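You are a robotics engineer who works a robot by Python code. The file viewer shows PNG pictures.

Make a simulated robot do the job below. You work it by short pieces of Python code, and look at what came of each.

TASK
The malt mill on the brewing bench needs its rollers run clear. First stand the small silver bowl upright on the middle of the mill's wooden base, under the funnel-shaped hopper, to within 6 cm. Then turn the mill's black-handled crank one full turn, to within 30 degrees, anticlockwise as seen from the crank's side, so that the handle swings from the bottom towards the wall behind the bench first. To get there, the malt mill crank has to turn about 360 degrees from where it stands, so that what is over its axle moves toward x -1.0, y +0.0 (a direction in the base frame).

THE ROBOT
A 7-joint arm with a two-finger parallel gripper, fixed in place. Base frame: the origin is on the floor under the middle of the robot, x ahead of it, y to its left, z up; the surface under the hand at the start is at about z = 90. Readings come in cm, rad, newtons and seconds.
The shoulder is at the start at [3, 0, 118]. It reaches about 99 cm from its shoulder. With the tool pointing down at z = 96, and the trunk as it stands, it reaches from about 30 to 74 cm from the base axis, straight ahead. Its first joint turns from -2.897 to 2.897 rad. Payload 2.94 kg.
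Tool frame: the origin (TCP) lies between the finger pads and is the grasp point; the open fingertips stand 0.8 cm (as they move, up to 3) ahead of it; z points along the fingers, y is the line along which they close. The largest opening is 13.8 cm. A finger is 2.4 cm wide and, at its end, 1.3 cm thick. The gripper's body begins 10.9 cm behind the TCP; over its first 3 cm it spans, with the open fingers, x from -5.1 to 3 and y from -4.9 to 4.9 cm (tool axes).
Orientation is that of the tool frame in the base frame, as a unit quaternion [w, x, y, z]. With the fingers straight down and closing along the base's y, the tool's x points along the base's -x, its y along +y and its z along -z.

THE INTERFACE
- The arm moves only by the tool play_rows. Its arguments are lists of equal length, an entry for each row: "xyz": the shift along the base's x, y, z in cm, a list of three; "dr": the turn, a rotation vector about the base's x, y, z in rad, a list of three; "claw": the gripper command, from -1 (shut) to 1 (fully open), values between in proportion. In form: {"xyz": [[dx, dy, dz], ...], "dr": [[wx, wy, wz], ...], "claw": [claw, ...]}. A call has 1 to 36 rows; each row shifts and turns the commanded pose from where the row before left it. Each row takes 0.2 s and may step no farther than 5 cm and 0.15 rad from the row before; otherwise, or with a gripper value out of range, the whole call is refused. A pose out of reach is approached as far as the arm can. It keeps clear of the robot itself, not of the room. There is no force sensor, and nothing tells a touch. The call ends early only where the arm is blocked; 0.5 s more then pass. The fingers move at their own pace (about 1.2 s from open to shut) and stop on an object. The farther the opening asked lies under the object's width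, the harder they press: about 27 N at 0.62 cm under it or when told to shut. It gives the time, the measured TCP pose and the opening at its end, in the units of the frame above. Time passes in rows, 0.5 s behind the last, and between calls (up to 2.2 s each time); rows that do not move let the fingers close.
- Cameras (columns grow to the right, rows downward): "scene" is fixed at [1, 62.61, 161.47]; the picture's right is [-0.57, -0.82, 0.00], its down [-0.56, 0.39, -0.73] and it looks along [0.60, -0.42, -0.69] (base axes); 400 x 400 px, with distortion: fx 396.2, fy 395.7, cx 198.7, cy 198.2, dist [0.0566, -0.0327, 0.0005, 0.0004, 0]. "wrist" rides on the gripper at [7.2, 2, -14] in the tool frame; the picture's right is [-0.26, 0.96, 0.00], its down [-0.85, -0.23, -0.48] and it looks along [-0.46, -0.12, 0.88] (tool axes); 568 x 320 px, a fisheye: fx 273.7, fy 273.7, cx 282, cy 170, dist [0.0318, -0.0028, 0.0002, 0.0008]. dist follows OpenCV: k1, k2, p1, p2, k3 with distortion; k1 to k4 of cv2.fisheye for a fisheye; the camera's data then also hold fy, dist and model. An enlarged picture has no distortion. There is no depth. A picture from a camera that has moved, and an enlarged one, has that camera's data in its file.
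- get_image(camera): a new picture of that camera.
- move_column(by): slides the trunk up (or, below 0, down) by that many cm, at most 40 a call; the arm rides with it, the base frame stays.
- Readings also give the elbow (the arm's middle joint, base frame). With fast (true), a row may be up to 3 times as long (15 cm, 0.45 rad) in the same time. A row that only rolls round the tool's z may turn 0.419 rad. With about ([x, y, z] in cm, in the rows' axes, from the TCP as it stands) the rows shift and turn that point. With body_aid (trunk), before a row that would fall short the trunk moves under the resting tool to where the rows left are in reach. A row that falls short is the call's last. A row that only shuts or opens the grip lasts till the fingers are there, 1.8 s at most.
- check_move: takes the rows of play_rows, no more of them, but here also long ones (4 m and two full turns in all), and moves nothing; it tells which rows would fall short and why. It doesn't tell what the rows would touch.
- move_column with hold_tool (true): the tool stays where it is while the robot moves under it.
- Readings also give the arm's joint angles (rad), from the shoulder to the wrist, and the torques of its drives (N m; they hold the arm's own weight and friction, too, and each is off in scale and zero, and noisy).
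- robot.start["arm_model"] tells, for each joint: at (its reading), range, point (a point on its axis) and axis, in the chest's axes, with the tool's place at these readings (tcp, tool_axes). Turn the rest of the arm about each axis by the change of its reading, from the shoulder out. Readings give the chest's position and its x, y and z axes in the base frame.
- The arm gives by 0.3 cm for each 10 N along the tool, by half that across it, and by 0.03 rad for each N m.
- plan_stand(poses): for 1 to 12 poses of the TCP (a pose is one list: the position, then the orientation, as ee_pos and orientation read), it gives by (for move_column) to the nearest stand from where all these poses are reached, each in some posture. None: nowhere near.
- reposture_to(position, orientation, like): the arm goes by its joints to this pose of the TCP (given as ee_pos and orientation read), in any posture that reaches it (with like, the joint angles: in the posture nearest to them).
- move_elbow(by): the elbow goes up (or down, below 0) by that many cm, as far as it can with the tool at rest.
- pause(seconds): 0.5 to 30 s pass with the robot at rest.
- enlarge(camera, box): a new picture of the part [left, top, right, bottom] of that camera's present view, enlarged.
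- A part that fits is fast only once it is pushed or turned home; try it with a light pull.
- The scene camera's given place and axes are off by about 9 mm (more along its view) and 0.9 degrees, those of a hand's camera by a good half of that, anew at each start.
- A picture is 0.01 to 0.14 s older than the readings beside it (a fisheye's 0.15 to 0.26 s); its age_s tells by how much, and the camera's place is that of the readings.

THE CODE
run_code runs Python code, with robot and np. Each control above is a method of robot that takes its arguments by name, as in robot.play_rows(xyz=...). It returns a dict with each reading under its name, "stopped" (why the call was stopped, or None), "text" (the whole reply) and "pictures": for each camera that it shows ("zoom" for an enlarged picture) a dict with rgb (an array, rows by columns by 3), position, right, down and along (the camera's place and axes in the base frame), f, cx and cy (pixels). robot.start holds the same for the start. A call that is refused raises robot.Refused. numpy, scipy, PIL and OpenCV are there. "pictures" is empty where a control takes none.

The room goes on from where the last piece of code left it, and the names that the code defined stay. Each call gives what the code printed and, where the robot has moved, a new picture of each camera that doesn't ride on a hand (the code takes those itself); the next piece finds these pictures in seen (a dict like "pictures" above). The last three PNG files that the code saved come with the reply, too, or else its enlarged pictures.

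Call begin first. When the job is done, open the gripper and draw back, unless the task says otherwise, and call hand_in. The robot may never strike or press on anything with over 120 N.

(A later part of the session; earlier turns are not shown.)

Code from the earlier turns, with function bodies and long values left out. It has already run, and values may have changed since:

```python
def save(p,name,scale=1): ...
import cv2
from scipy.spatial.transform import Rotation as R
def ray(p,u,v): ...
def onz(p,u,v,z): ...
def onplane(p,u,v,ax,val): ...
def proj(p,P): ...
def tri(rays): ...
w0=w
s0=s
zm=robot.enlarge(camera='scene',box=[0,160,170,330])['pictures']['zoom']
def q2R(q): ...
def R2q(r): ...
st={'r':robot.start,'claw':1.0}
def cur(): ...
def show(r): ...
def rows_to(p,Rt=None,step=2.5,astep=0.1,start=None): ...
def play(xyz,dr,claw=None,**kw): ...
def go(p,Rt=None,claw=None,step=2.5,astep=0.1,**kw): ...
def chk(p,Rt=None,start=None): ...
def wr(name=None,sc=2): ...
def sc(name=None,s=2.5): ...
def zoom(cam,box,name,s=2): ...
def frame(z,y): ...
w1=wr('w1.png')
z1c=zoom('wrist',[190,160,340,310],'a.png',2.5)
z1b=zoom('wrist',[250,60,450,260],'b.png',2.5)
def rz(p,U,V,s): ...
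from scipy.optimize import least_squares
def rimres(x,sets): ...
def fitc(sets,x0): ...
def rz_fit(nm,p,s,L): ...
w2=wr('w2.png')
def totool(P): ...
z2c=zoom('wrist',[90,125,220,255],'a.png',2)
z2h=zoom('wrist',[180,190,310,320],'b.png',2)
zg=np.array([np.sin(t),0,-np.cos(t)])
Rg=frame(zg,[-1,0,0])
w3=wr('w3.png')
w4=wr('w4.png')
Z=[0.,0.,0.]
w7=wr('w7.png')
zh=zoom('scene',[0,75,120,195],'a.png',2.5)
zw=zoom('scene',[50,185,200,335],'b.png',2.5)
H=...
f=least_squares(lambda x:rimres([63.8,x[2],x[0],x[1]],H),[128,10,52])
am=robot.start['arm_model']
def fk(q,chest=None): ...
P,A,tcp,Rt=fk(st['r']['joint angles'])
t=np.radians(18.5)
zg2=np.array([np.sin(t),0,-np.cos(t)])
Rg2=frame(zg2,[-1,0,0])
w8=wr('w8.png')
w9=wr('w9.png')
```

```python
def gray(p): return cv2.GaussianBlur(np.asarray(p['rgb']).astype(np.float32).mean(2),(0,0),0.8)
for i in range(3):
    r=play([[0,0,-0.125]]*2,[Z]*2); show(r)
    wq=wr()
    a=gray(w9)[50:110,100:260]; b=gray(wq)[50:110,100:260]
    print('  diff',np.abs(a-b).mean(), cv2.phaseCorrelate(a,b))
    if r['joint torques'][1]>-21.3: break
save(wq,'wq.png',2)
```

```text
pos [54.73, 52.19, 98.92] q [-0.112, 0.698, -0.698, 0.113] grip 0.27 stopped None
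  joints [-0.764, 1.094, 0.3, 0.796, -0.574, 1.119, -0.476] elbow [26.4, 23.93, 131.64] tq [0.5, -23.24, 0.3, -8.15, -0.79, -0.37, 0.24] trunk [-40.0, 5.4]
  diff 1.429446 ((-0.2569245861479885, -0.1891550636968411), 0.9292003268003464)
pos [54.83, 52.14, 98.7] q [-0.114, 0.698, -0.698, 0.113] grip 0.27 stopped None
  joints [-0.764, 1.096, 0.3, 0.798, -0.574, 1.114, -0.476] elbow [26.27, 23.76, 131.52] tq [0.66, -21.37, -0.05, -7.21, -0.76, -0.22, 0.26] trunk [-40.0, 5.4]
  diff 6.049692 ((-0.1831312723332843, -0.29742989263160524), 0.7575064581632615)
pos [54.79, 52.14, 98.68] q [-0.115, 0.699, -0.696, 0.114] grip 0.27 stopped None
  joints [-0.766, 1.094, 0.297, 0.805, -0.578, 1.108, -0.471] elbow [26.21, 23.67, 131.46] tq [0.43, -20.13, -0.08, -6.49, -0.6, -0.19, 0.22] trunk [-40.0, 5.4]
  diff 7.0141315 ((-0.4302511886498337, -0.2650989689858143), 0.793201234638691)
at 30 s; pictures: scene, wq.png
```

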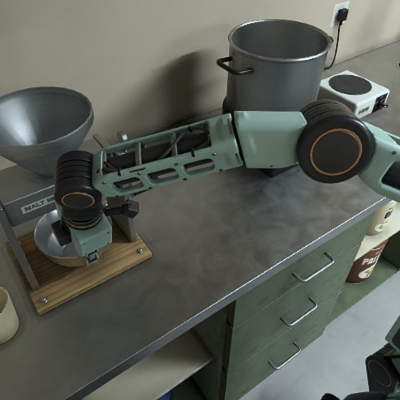

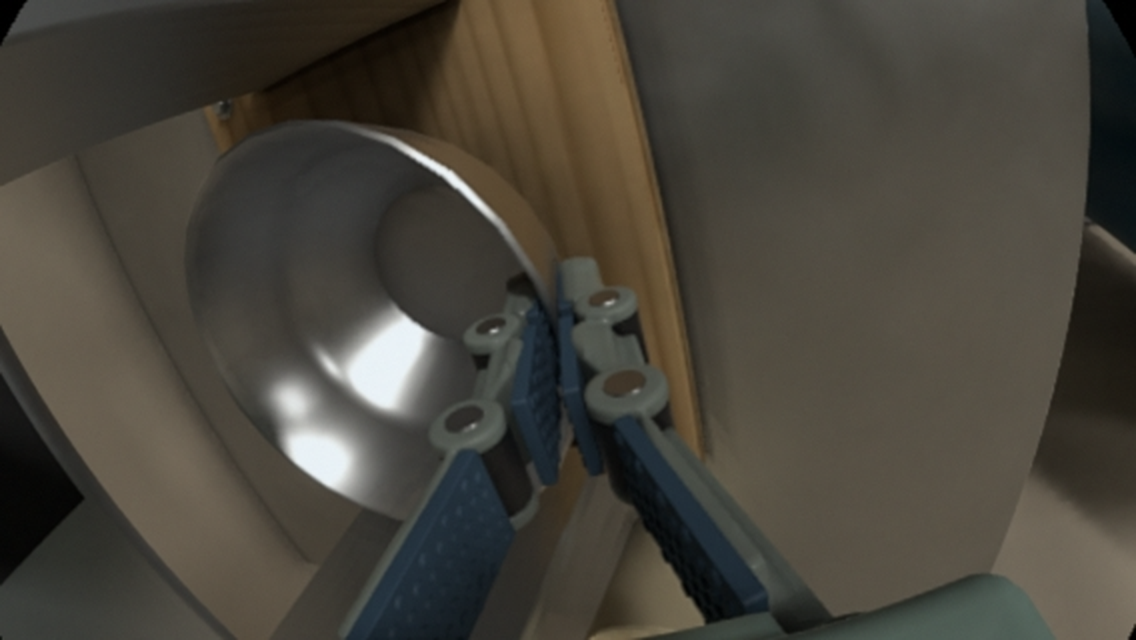

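```python
cl=[-0.95,-0.9,-0.85,-0.8,-0.7,-0.6,-0.55,-0.55]
r=play([Z]*len(cl),[Z]*len(cl),cl); show(r)
wq=wr('wq.png')
```

```text
pos [54.76, 52.15, 98.48] q [-0.115, 0.699, -0.697, 0.115] grip 3.07 stopped None
  joints [-0.766, 1.093, 0.295, 0.813, -0.579, 1.1, -0.466] elbow [26.21, 23.67, 131.46] tq [0.43, -21.91, 0.57, -7.84, -0.6, -0.2, 0.17] trunk [-40.0, 5.4]
at 32 s; pictures: scene, wq.png
```

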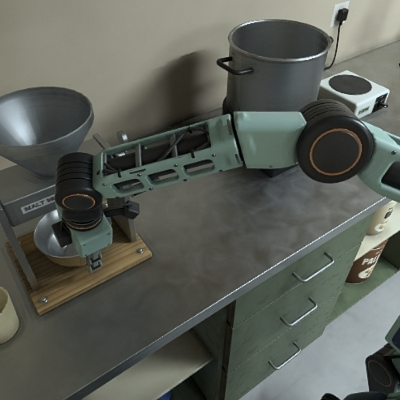

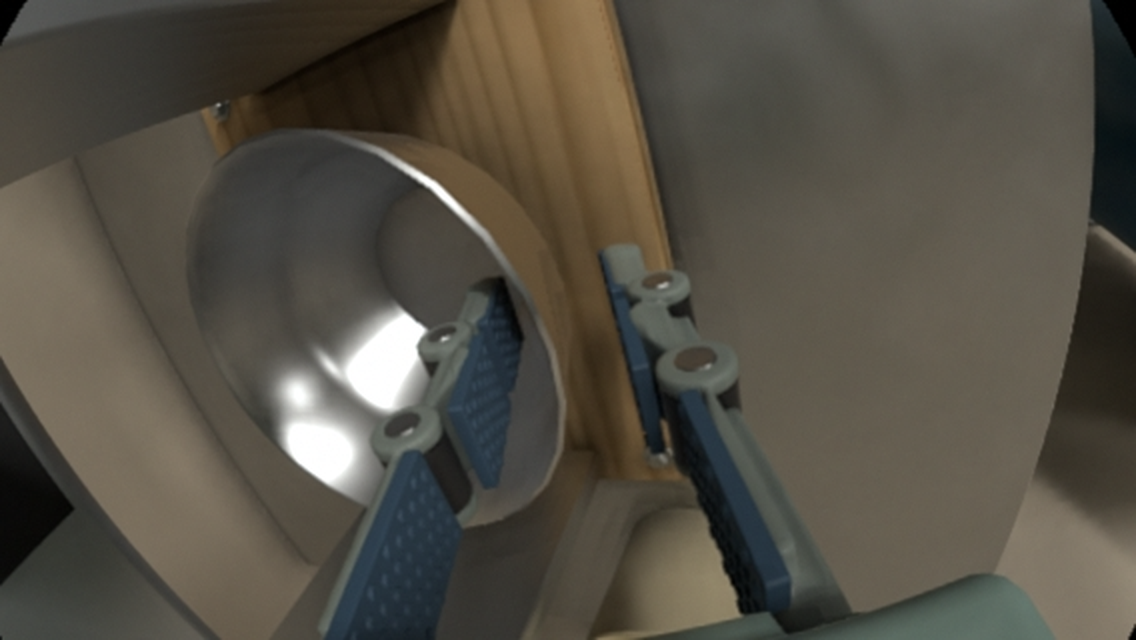

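```python
p,_=cur()
go(p-zg*6.0,step=0.8)
go([42,50,107],step=1.5)
go([38,36,114],Rg,step=2)
wq=wr('wq.png')
s9=sc('s9.png')
```

```text
pos [53.2, 52.21, 104.26] q [-0.116, 0.699, -0.696, 0.115] grip 3.07 stopped None
  joints [-0.777, 0.997, 0.305, 0.834, -0.56, 1.176, -0.473] elbow [25.28, 23.13, 134.54] tq [0.79, -20.63, 0.74, -8.06, -0.54, -0.13, 0.15] trunk [-40.0, 5.4]
pos [41.92, 49.88, 106.9] q [0.115, -0.697, 0.698, -0.116] grip 3.07 stopped None
  joints [-0.838, 0.689, 0.305, 1.328, -0.559, 1.047, -0.25] elbow [19.31, 19.81, 143.56] tq [0.83, -17.61, 1.12, -7.9, -0.55, -0.02, 0.16] trunk [-40.0, 5.4]
pos [37.89, 36.08, 114.08] q [-0.1, 0.703, -0.698, 0.096] grip 3.07 stopped None
  joints [-0.613, 0.26, 0.361, 1.766, -0.377, 0.991, -0.436] elbow [12.55, 8.13, 152.14] tq [0.06, -11.73, -0.06, -7.97, -0.61, -0.09, 0.25] trunk [-40.0, 5.4]
at 38 s; pictures: scene, wq.png, s9.png
```

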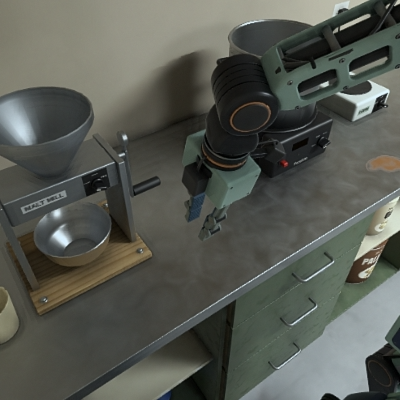

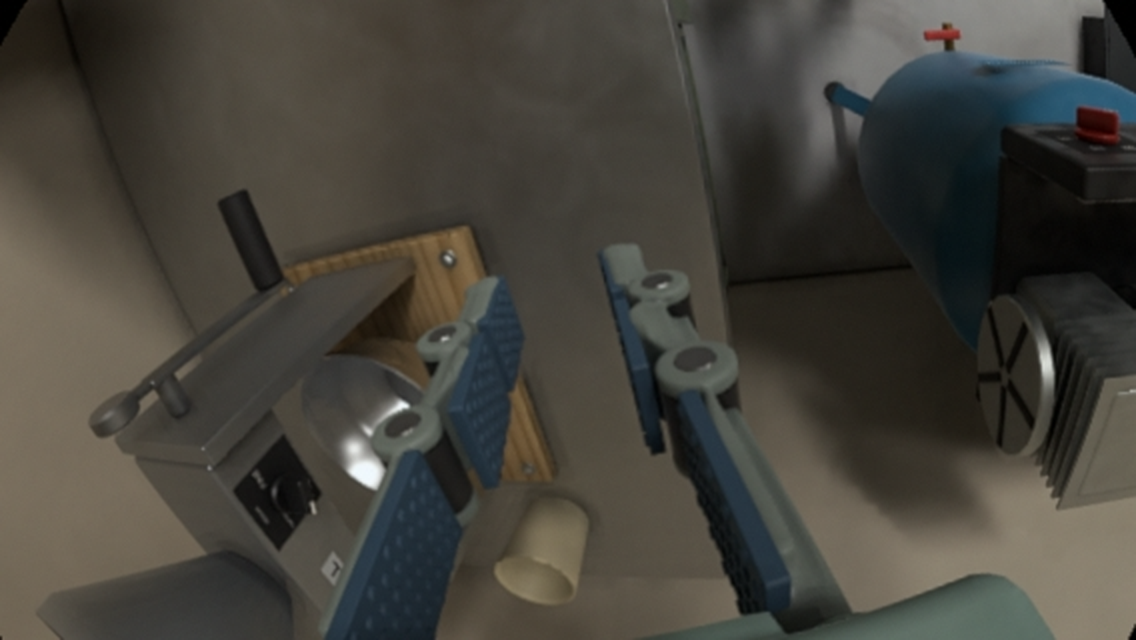

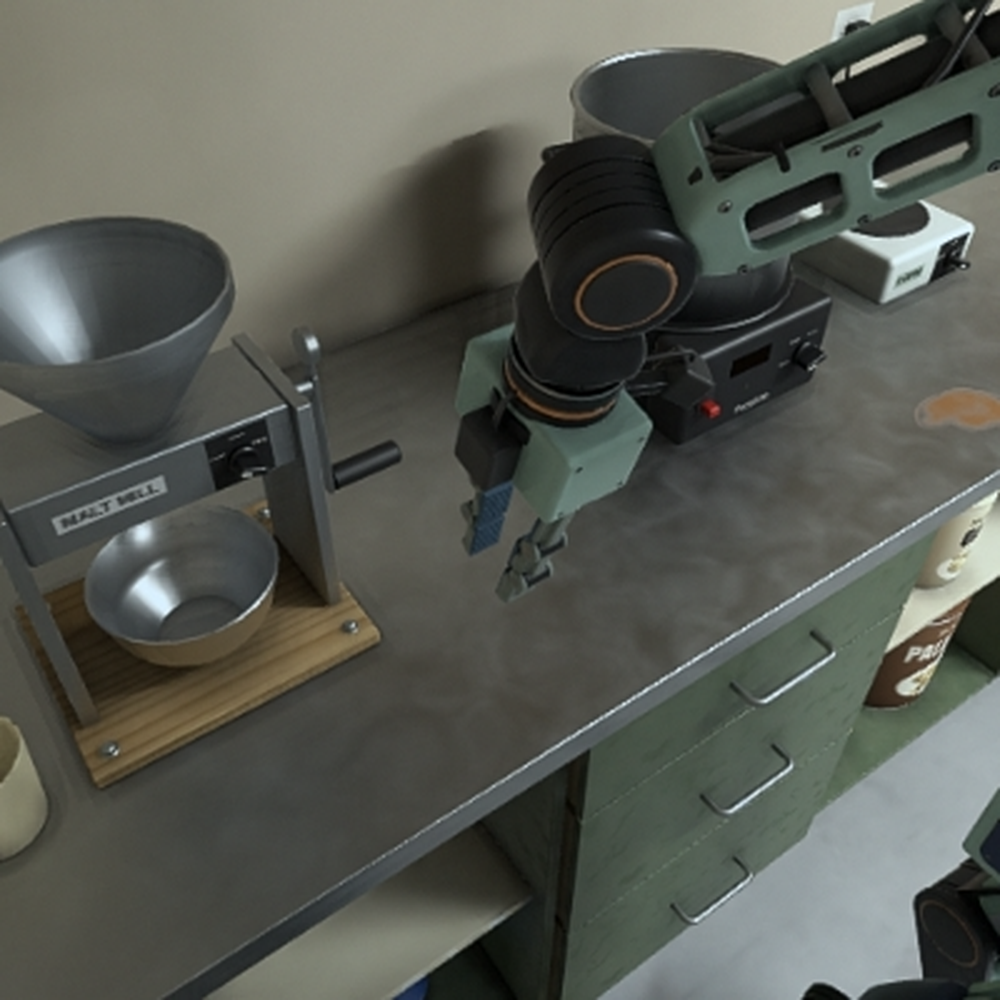

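```python
w10=wq
z10=zoom('wrist',[30,85,180,235],'a.png',2)
zb2=zoom('scene',[20,185,125,290],'b.png',2)
print('kettle handle',tri([rz(w1,66,615,2),rz(s0,630,177,2.5)]))
K=[(s0,2.5,[(571,92),(590,65),(640,50),(830,100),(800,138),(740,152),(680,152),(620,137),(585,115)])]
for z in (116,118,120,122,124):
    f=least_squares(lambda x:rimres([x[0],x[1],z,x[2]],K),[70,-5,13]);print(z,f.x,np.std(f.fun),onz(s0,545/2.5,155/2.5,z-4),onz(s0,588/2.5,183/2.5,z-4))
print('kettle foot',onz(s0,680/2.5,443/2.5,90),onz(s0,600/2.5,410/2.5,90),onz(w0,505/2,490/2,90),onz(w0,470/2,425/2,90))
```

```text
kettle handle (array([ 66.43,   1.34, 118.97]), [0.35, 0.35])
116 [ 82.41 -22.43  14.93] 0.28864598393670055 [ 86.92  -4.01 112.  ] [ 78.74  -3.69 112.  ]
118 [ 78.82 -18.69  14.28] 0.27594987731988874 [ 83.44  -1.31 114.  ] [ 75.6   -1.01 114.  ]
120 [ 75.24 -14.95  13.62] 0.2632537707027696 [ 79.97   1.38 116.  ] [ 72.46   1.67 116.  ]
122 [ 71.66 -11.21  12.96] 0.25055766408580366 [ 76.5    4.07 118.  ] [ 69.31   4.35 118.  ]
124 [68.08 -7.47 12.3 ] 0.23786155746886764 [ 73.02   6.77 120.  ] [ 66.17   7.03 120.  ]
kettle foot [58.34 -2.21 90.  ] [67.99  1.32 90.  ] [76.27  0.36 90.  ] [68.  -0.1 90. ]
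at 38 s; pictures: a.png, b.png
```

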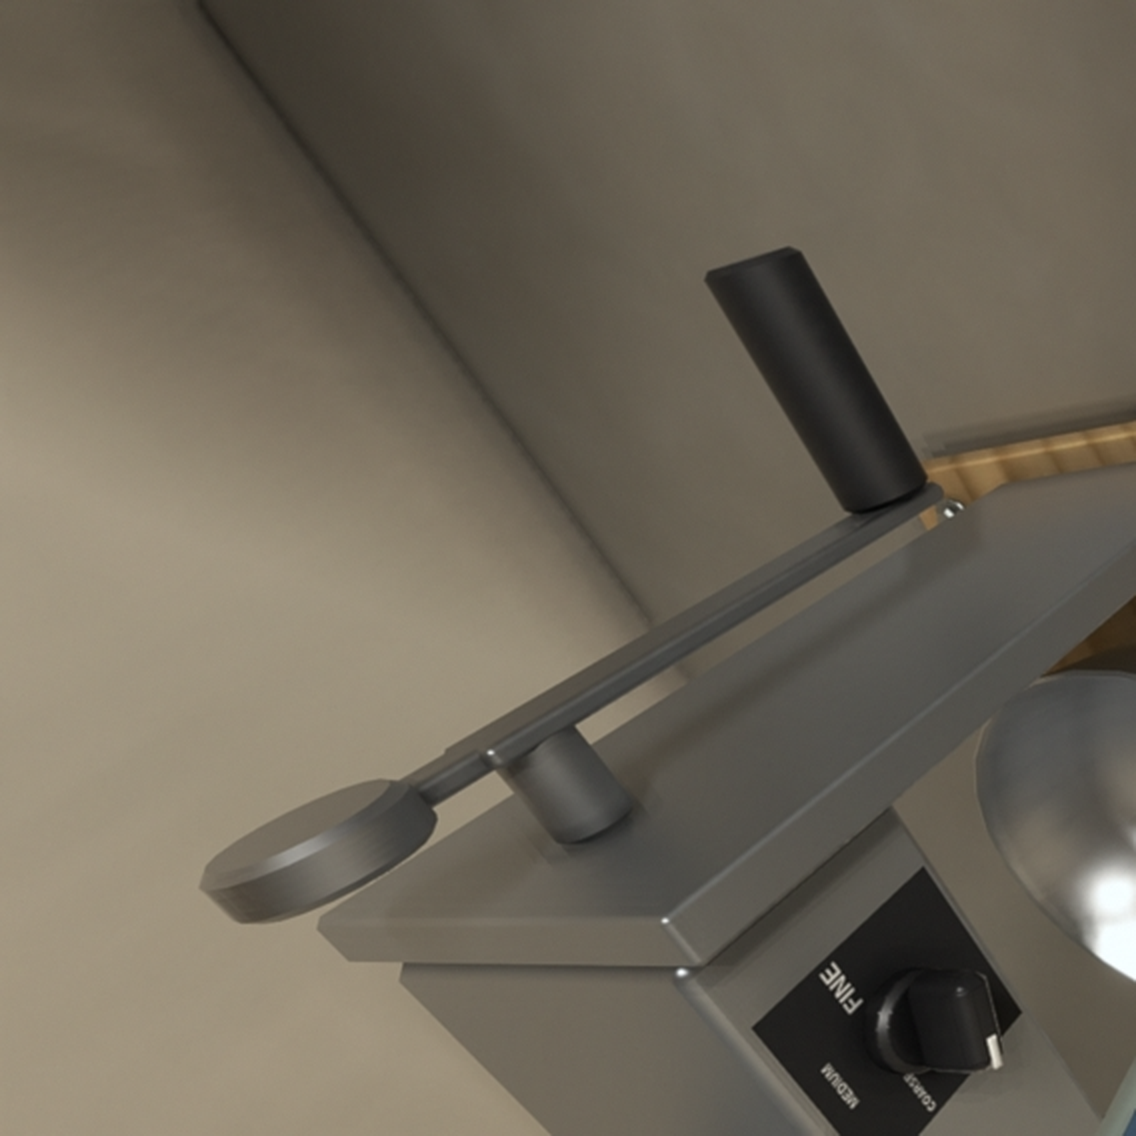

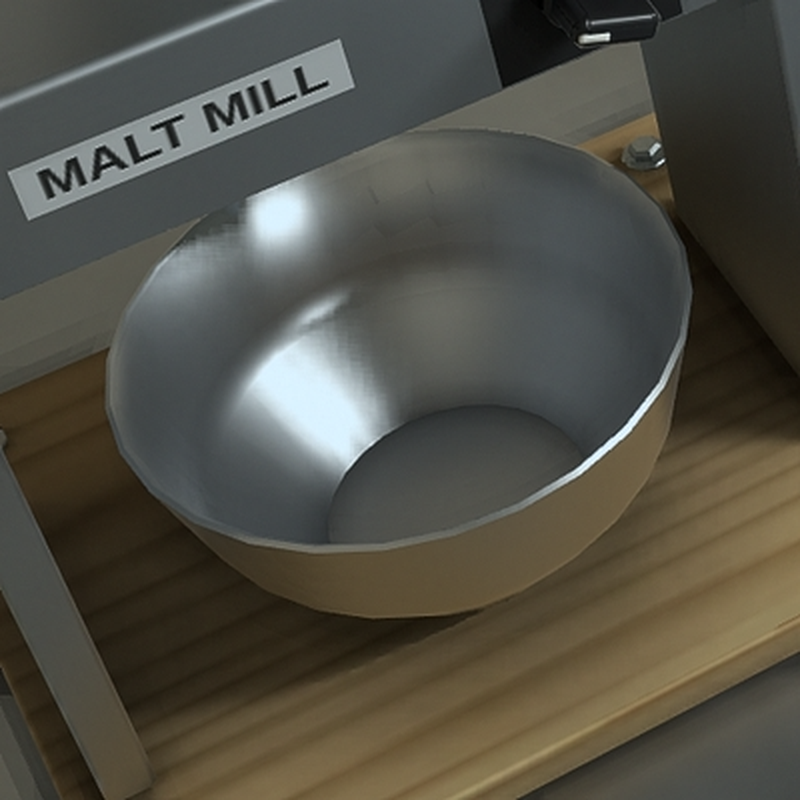

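```python
B2=[(zb2,2,[(106,375),(120,320),(160,260),(480,129),(580,150),(660,205),(692,285),(685,335),(668,385),(630,430),(580,477),(520,508),(460,532),(390,549),(320,553),(255,546),(195,526),(150,492),(115,435)])]
f=least_squares(lambda x:rimres([x[0],x[1],x[2],7.93],B2),[63,52,99]);print('bowl',f.x,np.std(f.fun))
R3=frame([0.3,0.55,-0.78],[-1,0.25,0])
chk([60,22,112],R3)
go([45,24,114],Rg,claw=1)
go([60,22,112],R3)
w11=wr('w11.png')
```

```text
bowl [62.86 51.81 99.04] 0.03964265803071469
every row is in reach
pos [45.14, 23.9, 113.89] q [0.094, -0.699, 0.702, -0.098] grip 13.81 stopped None
  joints [-0.363, 0.18, 0.274, 1.868, -0.272, 0.899, -0.792] elbow [11.71, 4.06, 153.17] tq [0.65, -10.53, -0.41, -7.92, -0.34, -0.39, 0.19] trunk [-40.0, 5.4]
pos [59.82, 22.18, 112.27] q [0.303, -0.561, 0.757, 0.14] grip 13.81 stopped None
  joints [0.19, 0.457, 0.435, 1.716, 0.574, 0.644, -1.513] elbow [21.7, -2.21, 148.91] tq [0.74, -14.17, 1.72, -7.36, 0.45, -0.35, 0.16] trunk [-40.0, 5.4]
at 42 s; pictures: scene, w11.png
```

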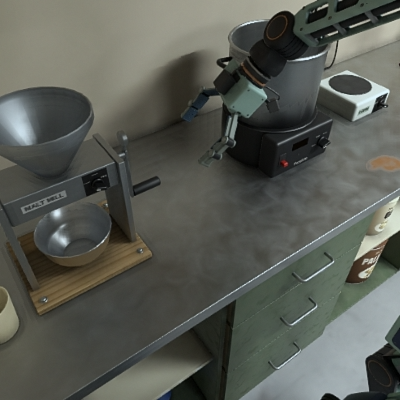

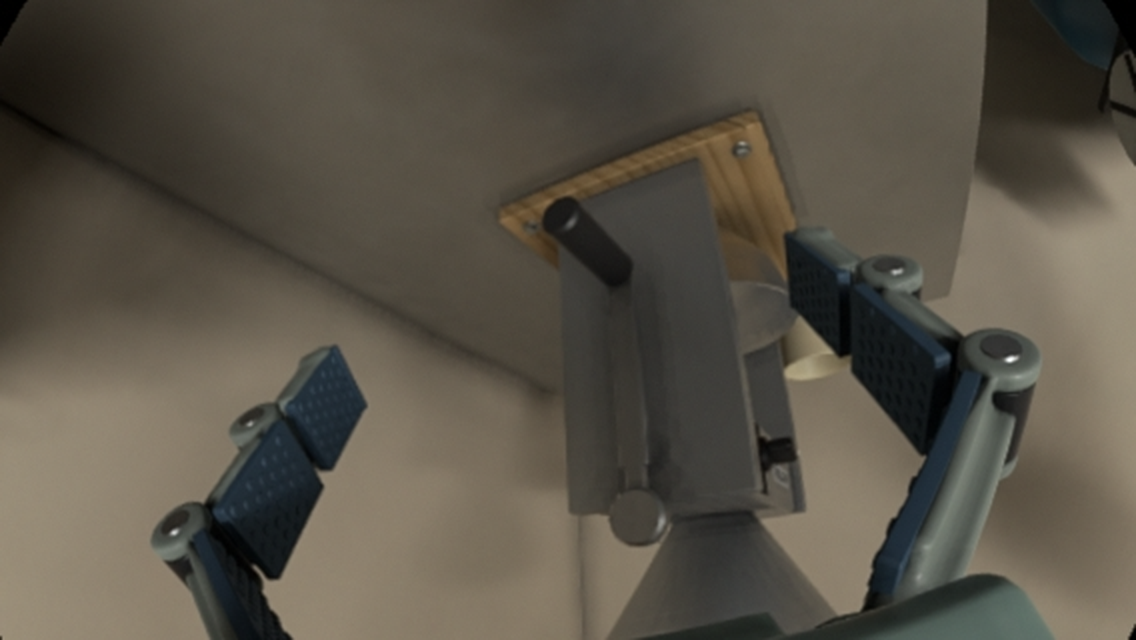

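```python
z11=zoom('wrist',[215,85,415,285],'a.png',2.5)
zc2=zoom('scene',[100,125,170,205],'b.png',2.5)
```

```text
at 42 s; pictures: a.png, b.png
```

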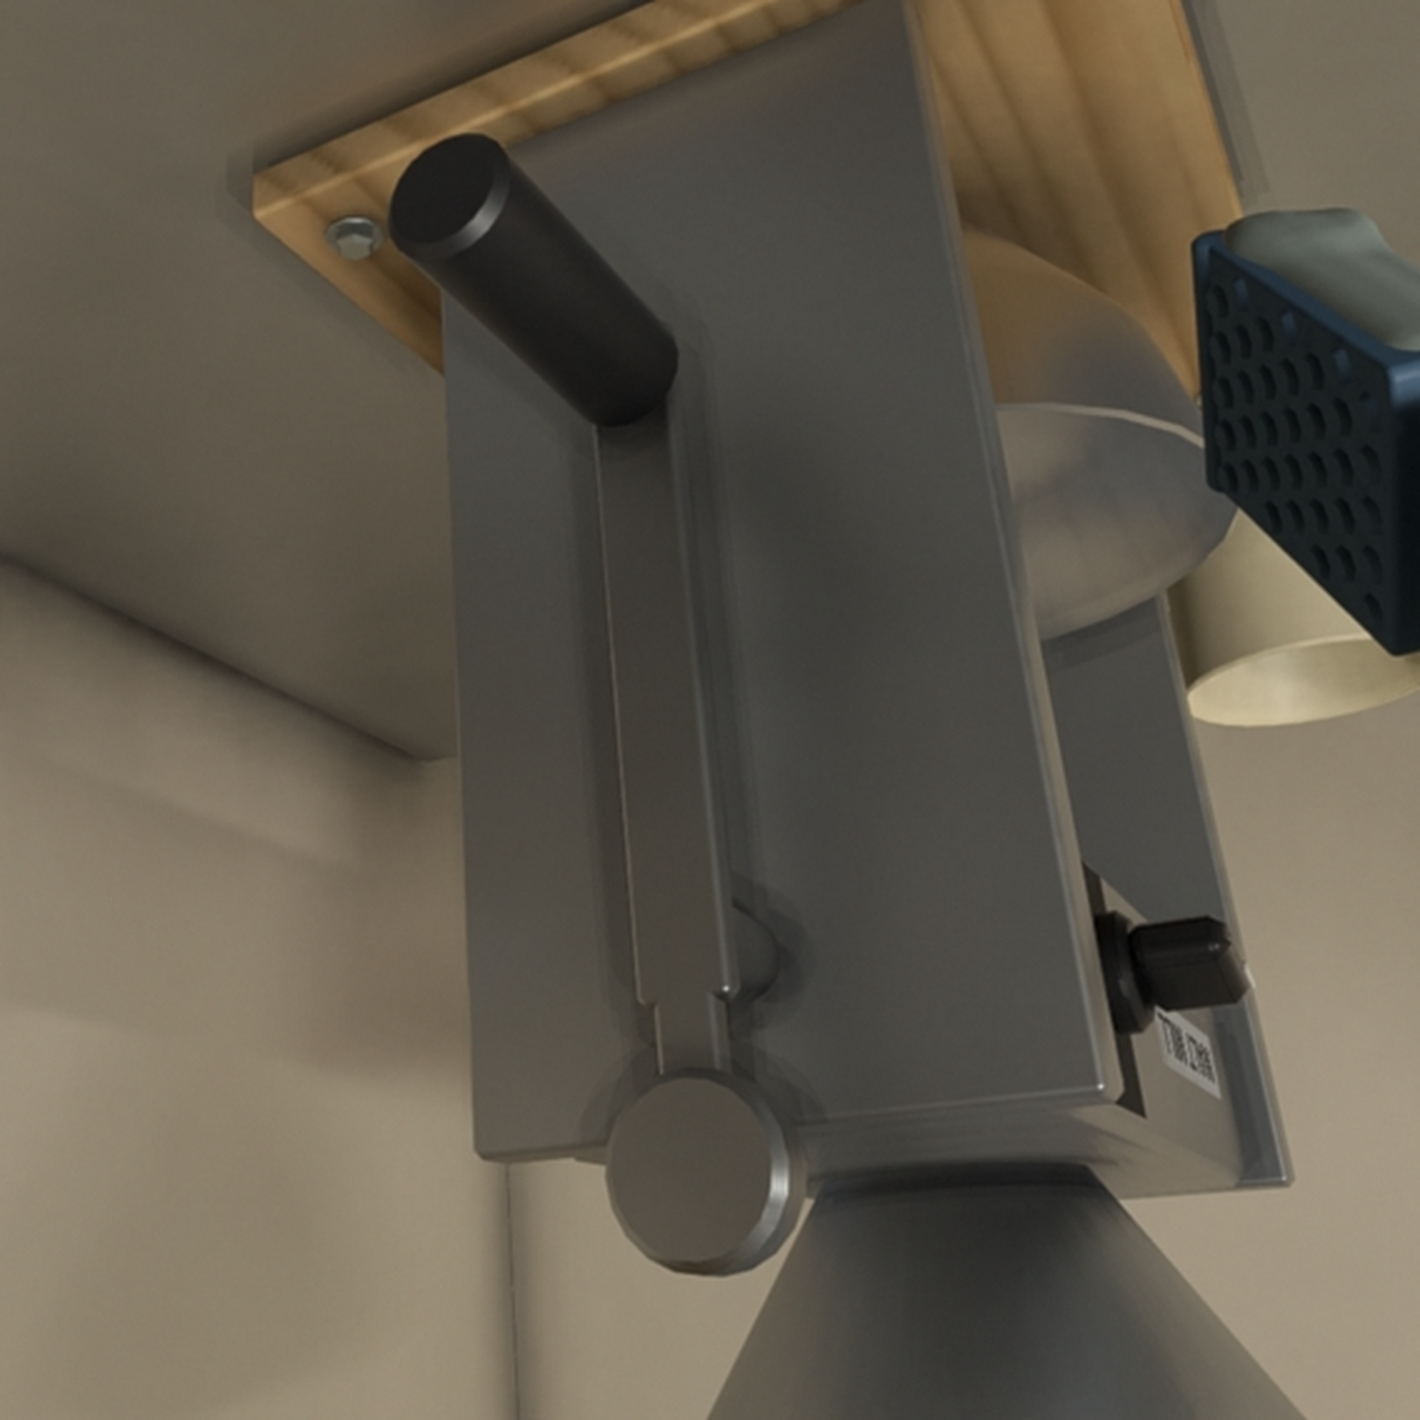

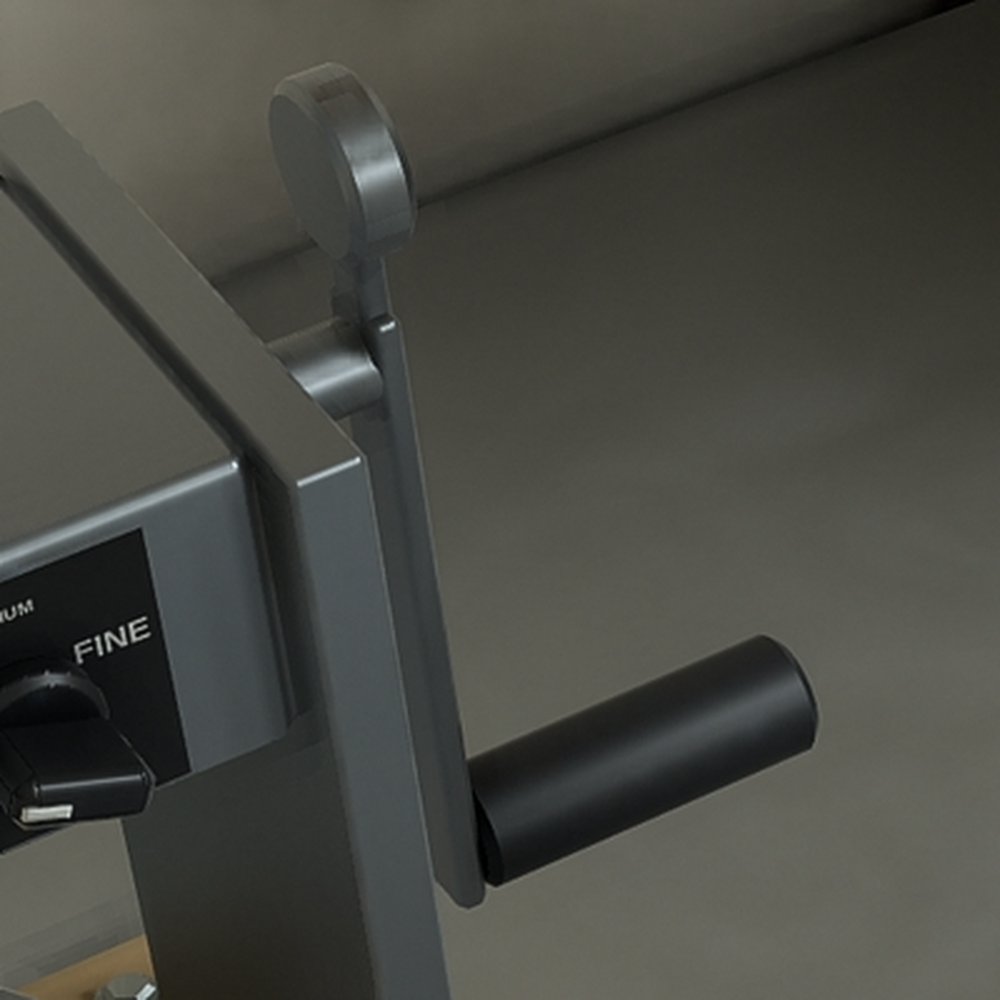

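```python
obs={
'sfr':[(w0,927,178,2),(z1b,226,348,2.5),(w2,347,80,2),(w7,256,103,2),(w8,425,15,2),(w10,449,259,2),(w11,741,149,2),(w4,445,534,2),(zm,652,428,2)],
'sfl':[(w0,1104,149,2),(z1b,1062,348,2.5),(w2,749,49,2),(w10,528,468,2),(zm,206,655,2)],
'sbr':[(z11,355,238,2.5),(zm,491,213,2),(w9,228,108,2),(w3,292,458,2),(w4,266,513,2),(z10,952,510,2)],
'sbl':[(z1b,783,757,2.5),(w2,647,169,2),(w7,239,430,2)],
'ptop':[(zc2,356,460,2.5),(z1c,1065,947,2.5),(z10,666,921,2),(z11,1101,1086,2.5)],
'armtop':[(zc2,388,325,2.5),(z1c,775,937,2.5),(z10,492,754,2),(z11,725,990,2.5)],
'hend':[(z11,446,190,2.5),(z1c,272,258,2.5),(z10,750,258,2),(z2c,250,398,2),(zc2,795,688,2.5)],
'hroot':[(z11,632,377,2.5),(z1c,688,238,2.5),(z10,886,495,2),(z2c,714,318,2),(zc2,475,825,2.5)],
'cw':[(z1c,803,1162,2.5),(z10,318,852,2),(zc2,343,163,2.5),(z11,705,1172,2.5)],
'kbl':[(zm,402,173,2),(z1b,688,1094,2.5),(z2h,890,144,2),(z10,1021,1014,2)],
'ktl':[(zm,379,79,2),(z1b,766,1342,2.5),(z2h,973,514,2)],
'ktr':[(zm,495,35,2),(z1b,510,1370,2.5),(z2h,601,622,2),(z10,752,1027,2)],
'kbr':[(zm,512,126,2),(z1b,451,1112,2.5),(z10,924,868,2)],
'red':[(w0,347,352,2),(s0,710,408,2.5),(w1,16,284,2)],
}
def isscene(p): return p['position'][0]<2
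def corr(p,x):
    e=x[6:12] if isscene(p) else x[0:6]
    M=np.stack([p['right'],p['down'],p['along']],1).astype(float)
    M2=M@R.from_rotvec(e[3:]).as_matrix()
    q=dict(p); q['position']=np.array(p['position'])+M@e[:3]; q['right'],q['down'],q['along']=M2.T
    return q
names=list(obs)
pre={k:[(p,)+rz(p,U,V,s) for p,U,V,s in v] for k,v in obs.items()}
def cray(p,o,d,x):
    e=x[6:12] if isscene(p) else x[0:6]
    M=np.stack([p['right'],p['down'],p['along']],1).astype(float)
    return o+M@e[:3], M@R.from_rotvec(e[3:]).apply(M.T@d)
def res(x):
    out=list(x[:3]/0.3)+list(x[3:6]/0.005)+list(x[6:9]/np.array([.45,.45,.8]))+list(x[9:12]/0.009)
    for i,k in enumerate(names):
        P=x[12+3*i:15+3*i]
        for p,o,d in pre[k]:
            o2,d2=cray(p,o,d,x); out+=list(np.cross(P-o2,d2)/(0.07 if isscene(p) else 0.12))
    return np.array(out)
x0=np.concatenate([np.zeros(12)]+[tri([(o,d) for p,o,d in pre[k]])[0] for k in names])
f=least_squares(res,x0,loss='soft_l1'); X=f.x
print('wrist',X[:3],np.degrees(X[3:6]),'scene',X[6:9],np.degrees(X[9:12]),np.std(f.fun))
PT={}
for i,k in enumerate(names):
    PT[k]=X[12+3*i:15+3*i]; print(k,PT[k],x0[12+3*i:15+3*i],tri([cray(p,o,d,X) for p,o,d in pre[k]])[1])
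def rc(p,U,V,s): return cray(p,*rz(p,U,V,s),X)
xa=np.mean([PT['hroot'][0],PT['cw'][0]])
for p,U,V,s in [(z1c,800,871,2.5),(z1c,940,859,2.5),(z10,540,748,2),(z10,593,820,2),(zc2,360,363,2.5),(z1c,690,238,2.5),(z1c,285,258,2.5),(z10,752,262,2),(z10,884,492,2),(zc2,480,823,2.5),(zc2,785,692,2.5),(z1c,480,180,2.5),(z1c,480,316,2.5)]:
    o,d=rc(p,U,V,s); print(U,V,o+d*(xa-o[0])/d[0])
```

```text
wrist [-0.01  0.34 -0.46] [-0.27  0.79 -0.35] scene [ 0.63 -0.65 -2.67] [-0.1  -0.31 -0.24] 0.9314971489454996
sfr [54.95 41.35 92.12] [55.23 41.   91.61] [0.11, 0.12, 0.05, 0.26, 0.29, 0.16, 0.26, 0.31, 0.06]
sfl [54.79 63.58 92.17] [55.01 62.86 91.78] [0.11, 0.22, 0.07, 0.05, 0.09]
sbr [73.12 41.48 92.24] [73.42 40.88 91.92] [0.53, 0.01, 0.03, 0.29, 0.34, 0.33]
sbl [71.61 63.11 93.26] [71.66 62.38 92.84] [0.28, 0.2, 0.21]
ptop [ 58.07  40.45 115.7 ] [ 58.39  40.1  115.05] [0.06, 0.18, 0.14, 0.27]
armtop [ 63.36  37.48 113.85] [ 63.58  37.08 113.23] [0.09, 0.11, 0.13, 0.26]
hend [ 64.03  30.17 101.7 ] [ 64.26  29.83 101.05] [0.1, 0.09, 0.07, 0.13, 0.01]
hroot [ 63.88  37.14 101.86] [ 64.21  36.81 101.21] [0.22, 0.19, 0.11, 0.06, 0.08]
cw [ 64.04  37.56 116.78] [ 64.25  37.16 116.13] [0.17, 0.13, 0.12, 0.26]
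kbl [ 58.81  48.95 110.32] [ 58.99  48.52 109.7 ] [0.02, 0.16, 0.09, 0.11]
ktl [ 58.66  48.91 115.49] [ 58.49  48.48 114.69] [0.1, 0.17, 0.1]
ktr [ 58.79  43.82 115.37] [ 58.91  43.44 114.72] [0.09, 0.17, 0.15, 0.15]
kbr [ 59.    43.89 110.2 ] [ 59.26  43.5  109.49] [0.07, 0.1, 0.06]
red [55.96 -3.67 96.9 ] [55.56 -3.6  96.36] [0.11, 0.06, 0.07]
800 871 [ 63.96  38.1  112.76]
940 859 [ 63.96  40.24 112.78]
540 748 [ 63.96  37.97 112.79]
593 820 [ 63.96  39.94 112.89]
360 363 [ 63.96  37.84 112.79]
690 238 [ 63.96  37.38 101.71]
285 258 [ 63.96  30.47 101.73]
752 262 [ 63.96  30.28 101.68]
884 492 [ 63.96  37.   101.76]
480 823 [ 63.96  36.97 101.77]
785 692 [ 63.96  30.43 101.77]
480 180 [ 63.96  33.79 100.33]
480 316 [ 63.96  33.7  103.04]
at 42 s; pictures: none, as the robot has not moved
```

```python
th,ps=np.radians(62),np.radians(28)
cdir=np.array([np.sin(th),0,np.cos(th)])
zk=np.cos(ps)*np.array([np.cos(th),0,-np.sin(th)])+np.sin(ps)*np.array([0,1,0])
Rk=frame(zk,-cdir); print(Rk.as_matrix())
Hh=np.array([64.05,33.2,101.5]); RAD=11.0
T0=Hh-0.8*zk
def circ(a): return np.array([RAD*np.sin(a),0,RAD*(1-np.cos(a))])
go([56,24,113],Rk,claw=-0.1)
go(T0-zk*7,Rk,step=1.5)
w12=wr('w12.png')
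p,_=cur()
A=np.radians(np.arange(0,361,15))
xyz=[list(map(float,T0-p))]+[list(map(float,circ(b)-circ(a))) for a,b in zip(A[:-1],A[1:])]
print(robot.check_move(xyz=xyz,dr=[Z]*len(xyz),claw=[-0.1]*len(xyz))['text'])
```

```text
[[ 0.22 -0.88  0.41]
 [-0.88  0.    0.47]
 [-0.41 -0.47 -0.78]]
pos [56.03, 23.97, 112.75] q [-0.334, 0.705, -0.625, 0.003] grip 6.2 stopped None
  joints [0.201, 0.305, 0.543, 1.93, 0.499, 0.401, -1.822] elbow [16.82, -1.03, 151.44] tq [0.05, -10.85, 0.78, -8.12, 0.03, -0.56, 0.23] trunk [-40.0, 5.4]
pos [60.85, 29.55, 107.6] q [-0.331, 0.707, -0.625, -0.003] grip 6.2 stopped None
  joints [-0.026, 0.529, 0.414, 1.747, 0.361, 0.33, -1.677] elbow [23.7, 1.96, 147.5] tq [0.76, -15.12, 2.15, -7.31, 0.14, -0.8, 0.14] trunk [-40.0, 5.4]
every row is in reach
at 45 s; pictures: scene, w12.png
```

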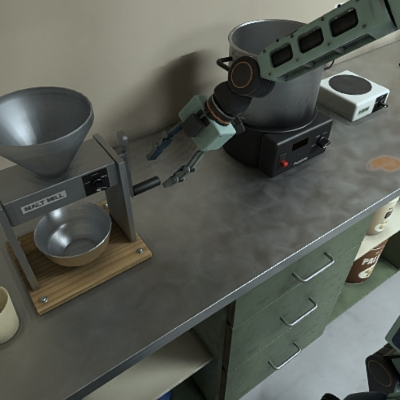

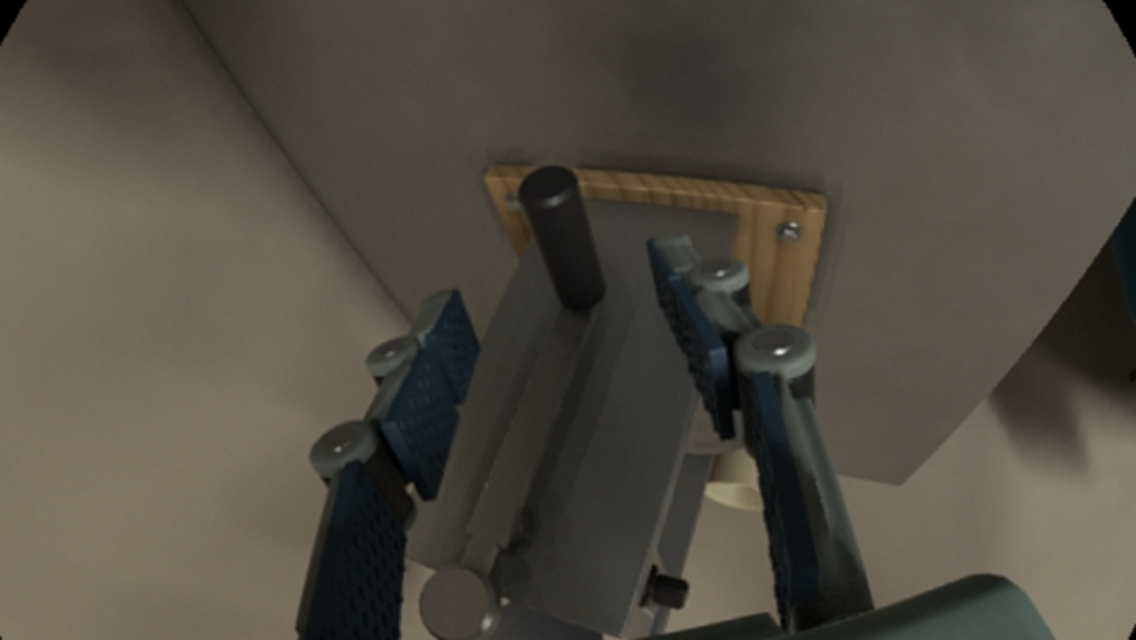

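```python
def ik(q,p,Rt,chest=None):
    q=np.array(q,float)
    for it in range(60):
        P,A,t,Rr=fk(q,chest)
        e=np.concatenate([(p-t),20*(Rt*Rr.inv()).as_rotvec()])
        if np.linalg.norm(e)<0.01: break
        J=np.vstack([np.cross(A,t-P).T,20*A.T])
        dq=J.T@np.linalg.solve(J@J.T+0.3*np.eye(6),e); q+=dq*min(1,0.2/np.abs(dq).max())
    return q,np.linalg.norm(e)
def mk(thd,psd):
    th,ps=np.radians(thd),np.radians(psd)
    c=np.array([np.sin(th),0,np.cos(th)])
    z=np.cos(ps)*np.array([np.cos(th),0,-np.sin(th)])+np.sin(ps)*np.array([0,1,0])
    return frame(z,-c),z,c
for thd,psd,dz in [(62,28,0),(70,28,0),(70,35,0),(75,30,0),(70,28,-5),(66,32,-5)]:
    Rr,z,c=mk(thd,psd); q=st['r']['joint angles']; Q=[];E=[]
    ch=np.array(st['r']['chest position'])+[0,0,dz]
    for a in np.radians(np.arange(0,361,10)):
        q,e=ik(q,Hh-0.8*z+circ(a),Rr,ch); Q.append(q.copy());E.append(e)
    Q=np.array(Q); print(thd,psd,dz,'min',Q.min(0),'max',Q.max(0),'maxstep',np.abs(np.diff(Q,axis=0)).max().round(2),'err',round(max(E),2))
```

```text
62 28 0 min [-0.24  0.24  0.2   0.95  0.24  0.18 -1.72] max [-0.12  0.85  0.39  1.94  0.46  0.84 -1.43] maxstep 0.08 err 0.01
70 28 0 min [-0.25  0.3   0.19  0.65  0.23  0.4  -1.62] max [-0.16  0.97  0.32  1.83  0.42  1.11 -1.36] maxstep 0.1 err 0.0
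70 35 0 min [-0.15  0.32  0.32  0.73  0.28  0.36 -1.86] max [ 0.04  0.97  0.52  1.86  0.6   1.04 -1.46] maxstep 0.09 err 0.0
75 30 0 min [-0.26  0.35  0.21  0.26  0.24  0.51 -1.62] max [-0.13  1.14  0.34  1.76  0.45  1.36 -1.33] maxstep 0.12 err 0.01
70 28 -5 min [-0.28  0.26  0.17  0.32  0.21  0.51 -1.56] max [-0.17  1.03  0.28  1.76  0.39  1.34 -1.31] maxstep 0.12 err 0.01
66 32 -5 min [-0.2   0.23  0.26  0.69  0.24  0.39 -1.75] max [-0.05  0.89  0.42  1.85  0.53  1.08 -1.4 ] maxstep 0.1 err 0.0
at 45 s; pictures: none, as the robot has not moved
```

```python
Rk,zk,cdir=mk(68,30)
T0=Hh-0.8*zk
go(T0-zk*7,Rk,step=1.0,astep=0.05)
w13=wr()
z13=zoom('wrist',[220,60,360,200],'a.png',2)
go(T0-zk*3.5,Rk,step=0.7)
w14=wr('w14.png')
z14=zoom('wrist',[200,70,370,240],'b.png',2)
```

```text
pos [61.68, 29.12, 107.83] q [-0.308, 0.705, -0.637, -0.05] grip 6.2 stopped None
  joints [-0.007, 0.579, 0.408, 1.634, 0.367, 0.494, -1.656] elbow [25.06, 1.55, 146.59] tq [0.56, -15.42, 2.55, -7.42, 0.28, -0.65, 0.16] trunk [-40.0, 5.4]
pos [62.67, 31.08, 104.95] q [-0.312, 0.705, -0.635, -0.05] grip 6.2 stopped None
  joints [-0.045, 0.658, 0.405, 1.6, 0.353, 0.435, -1.649] elbow [27.58, 2.4, 144.8] tq [0.65, -17.19, 2.66, -7.13, 0.23, -0.65, 0.15] trunk [-40.0, 5.4]
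at 48 s; pictures: scene, a.png, w14.png, b.png
```

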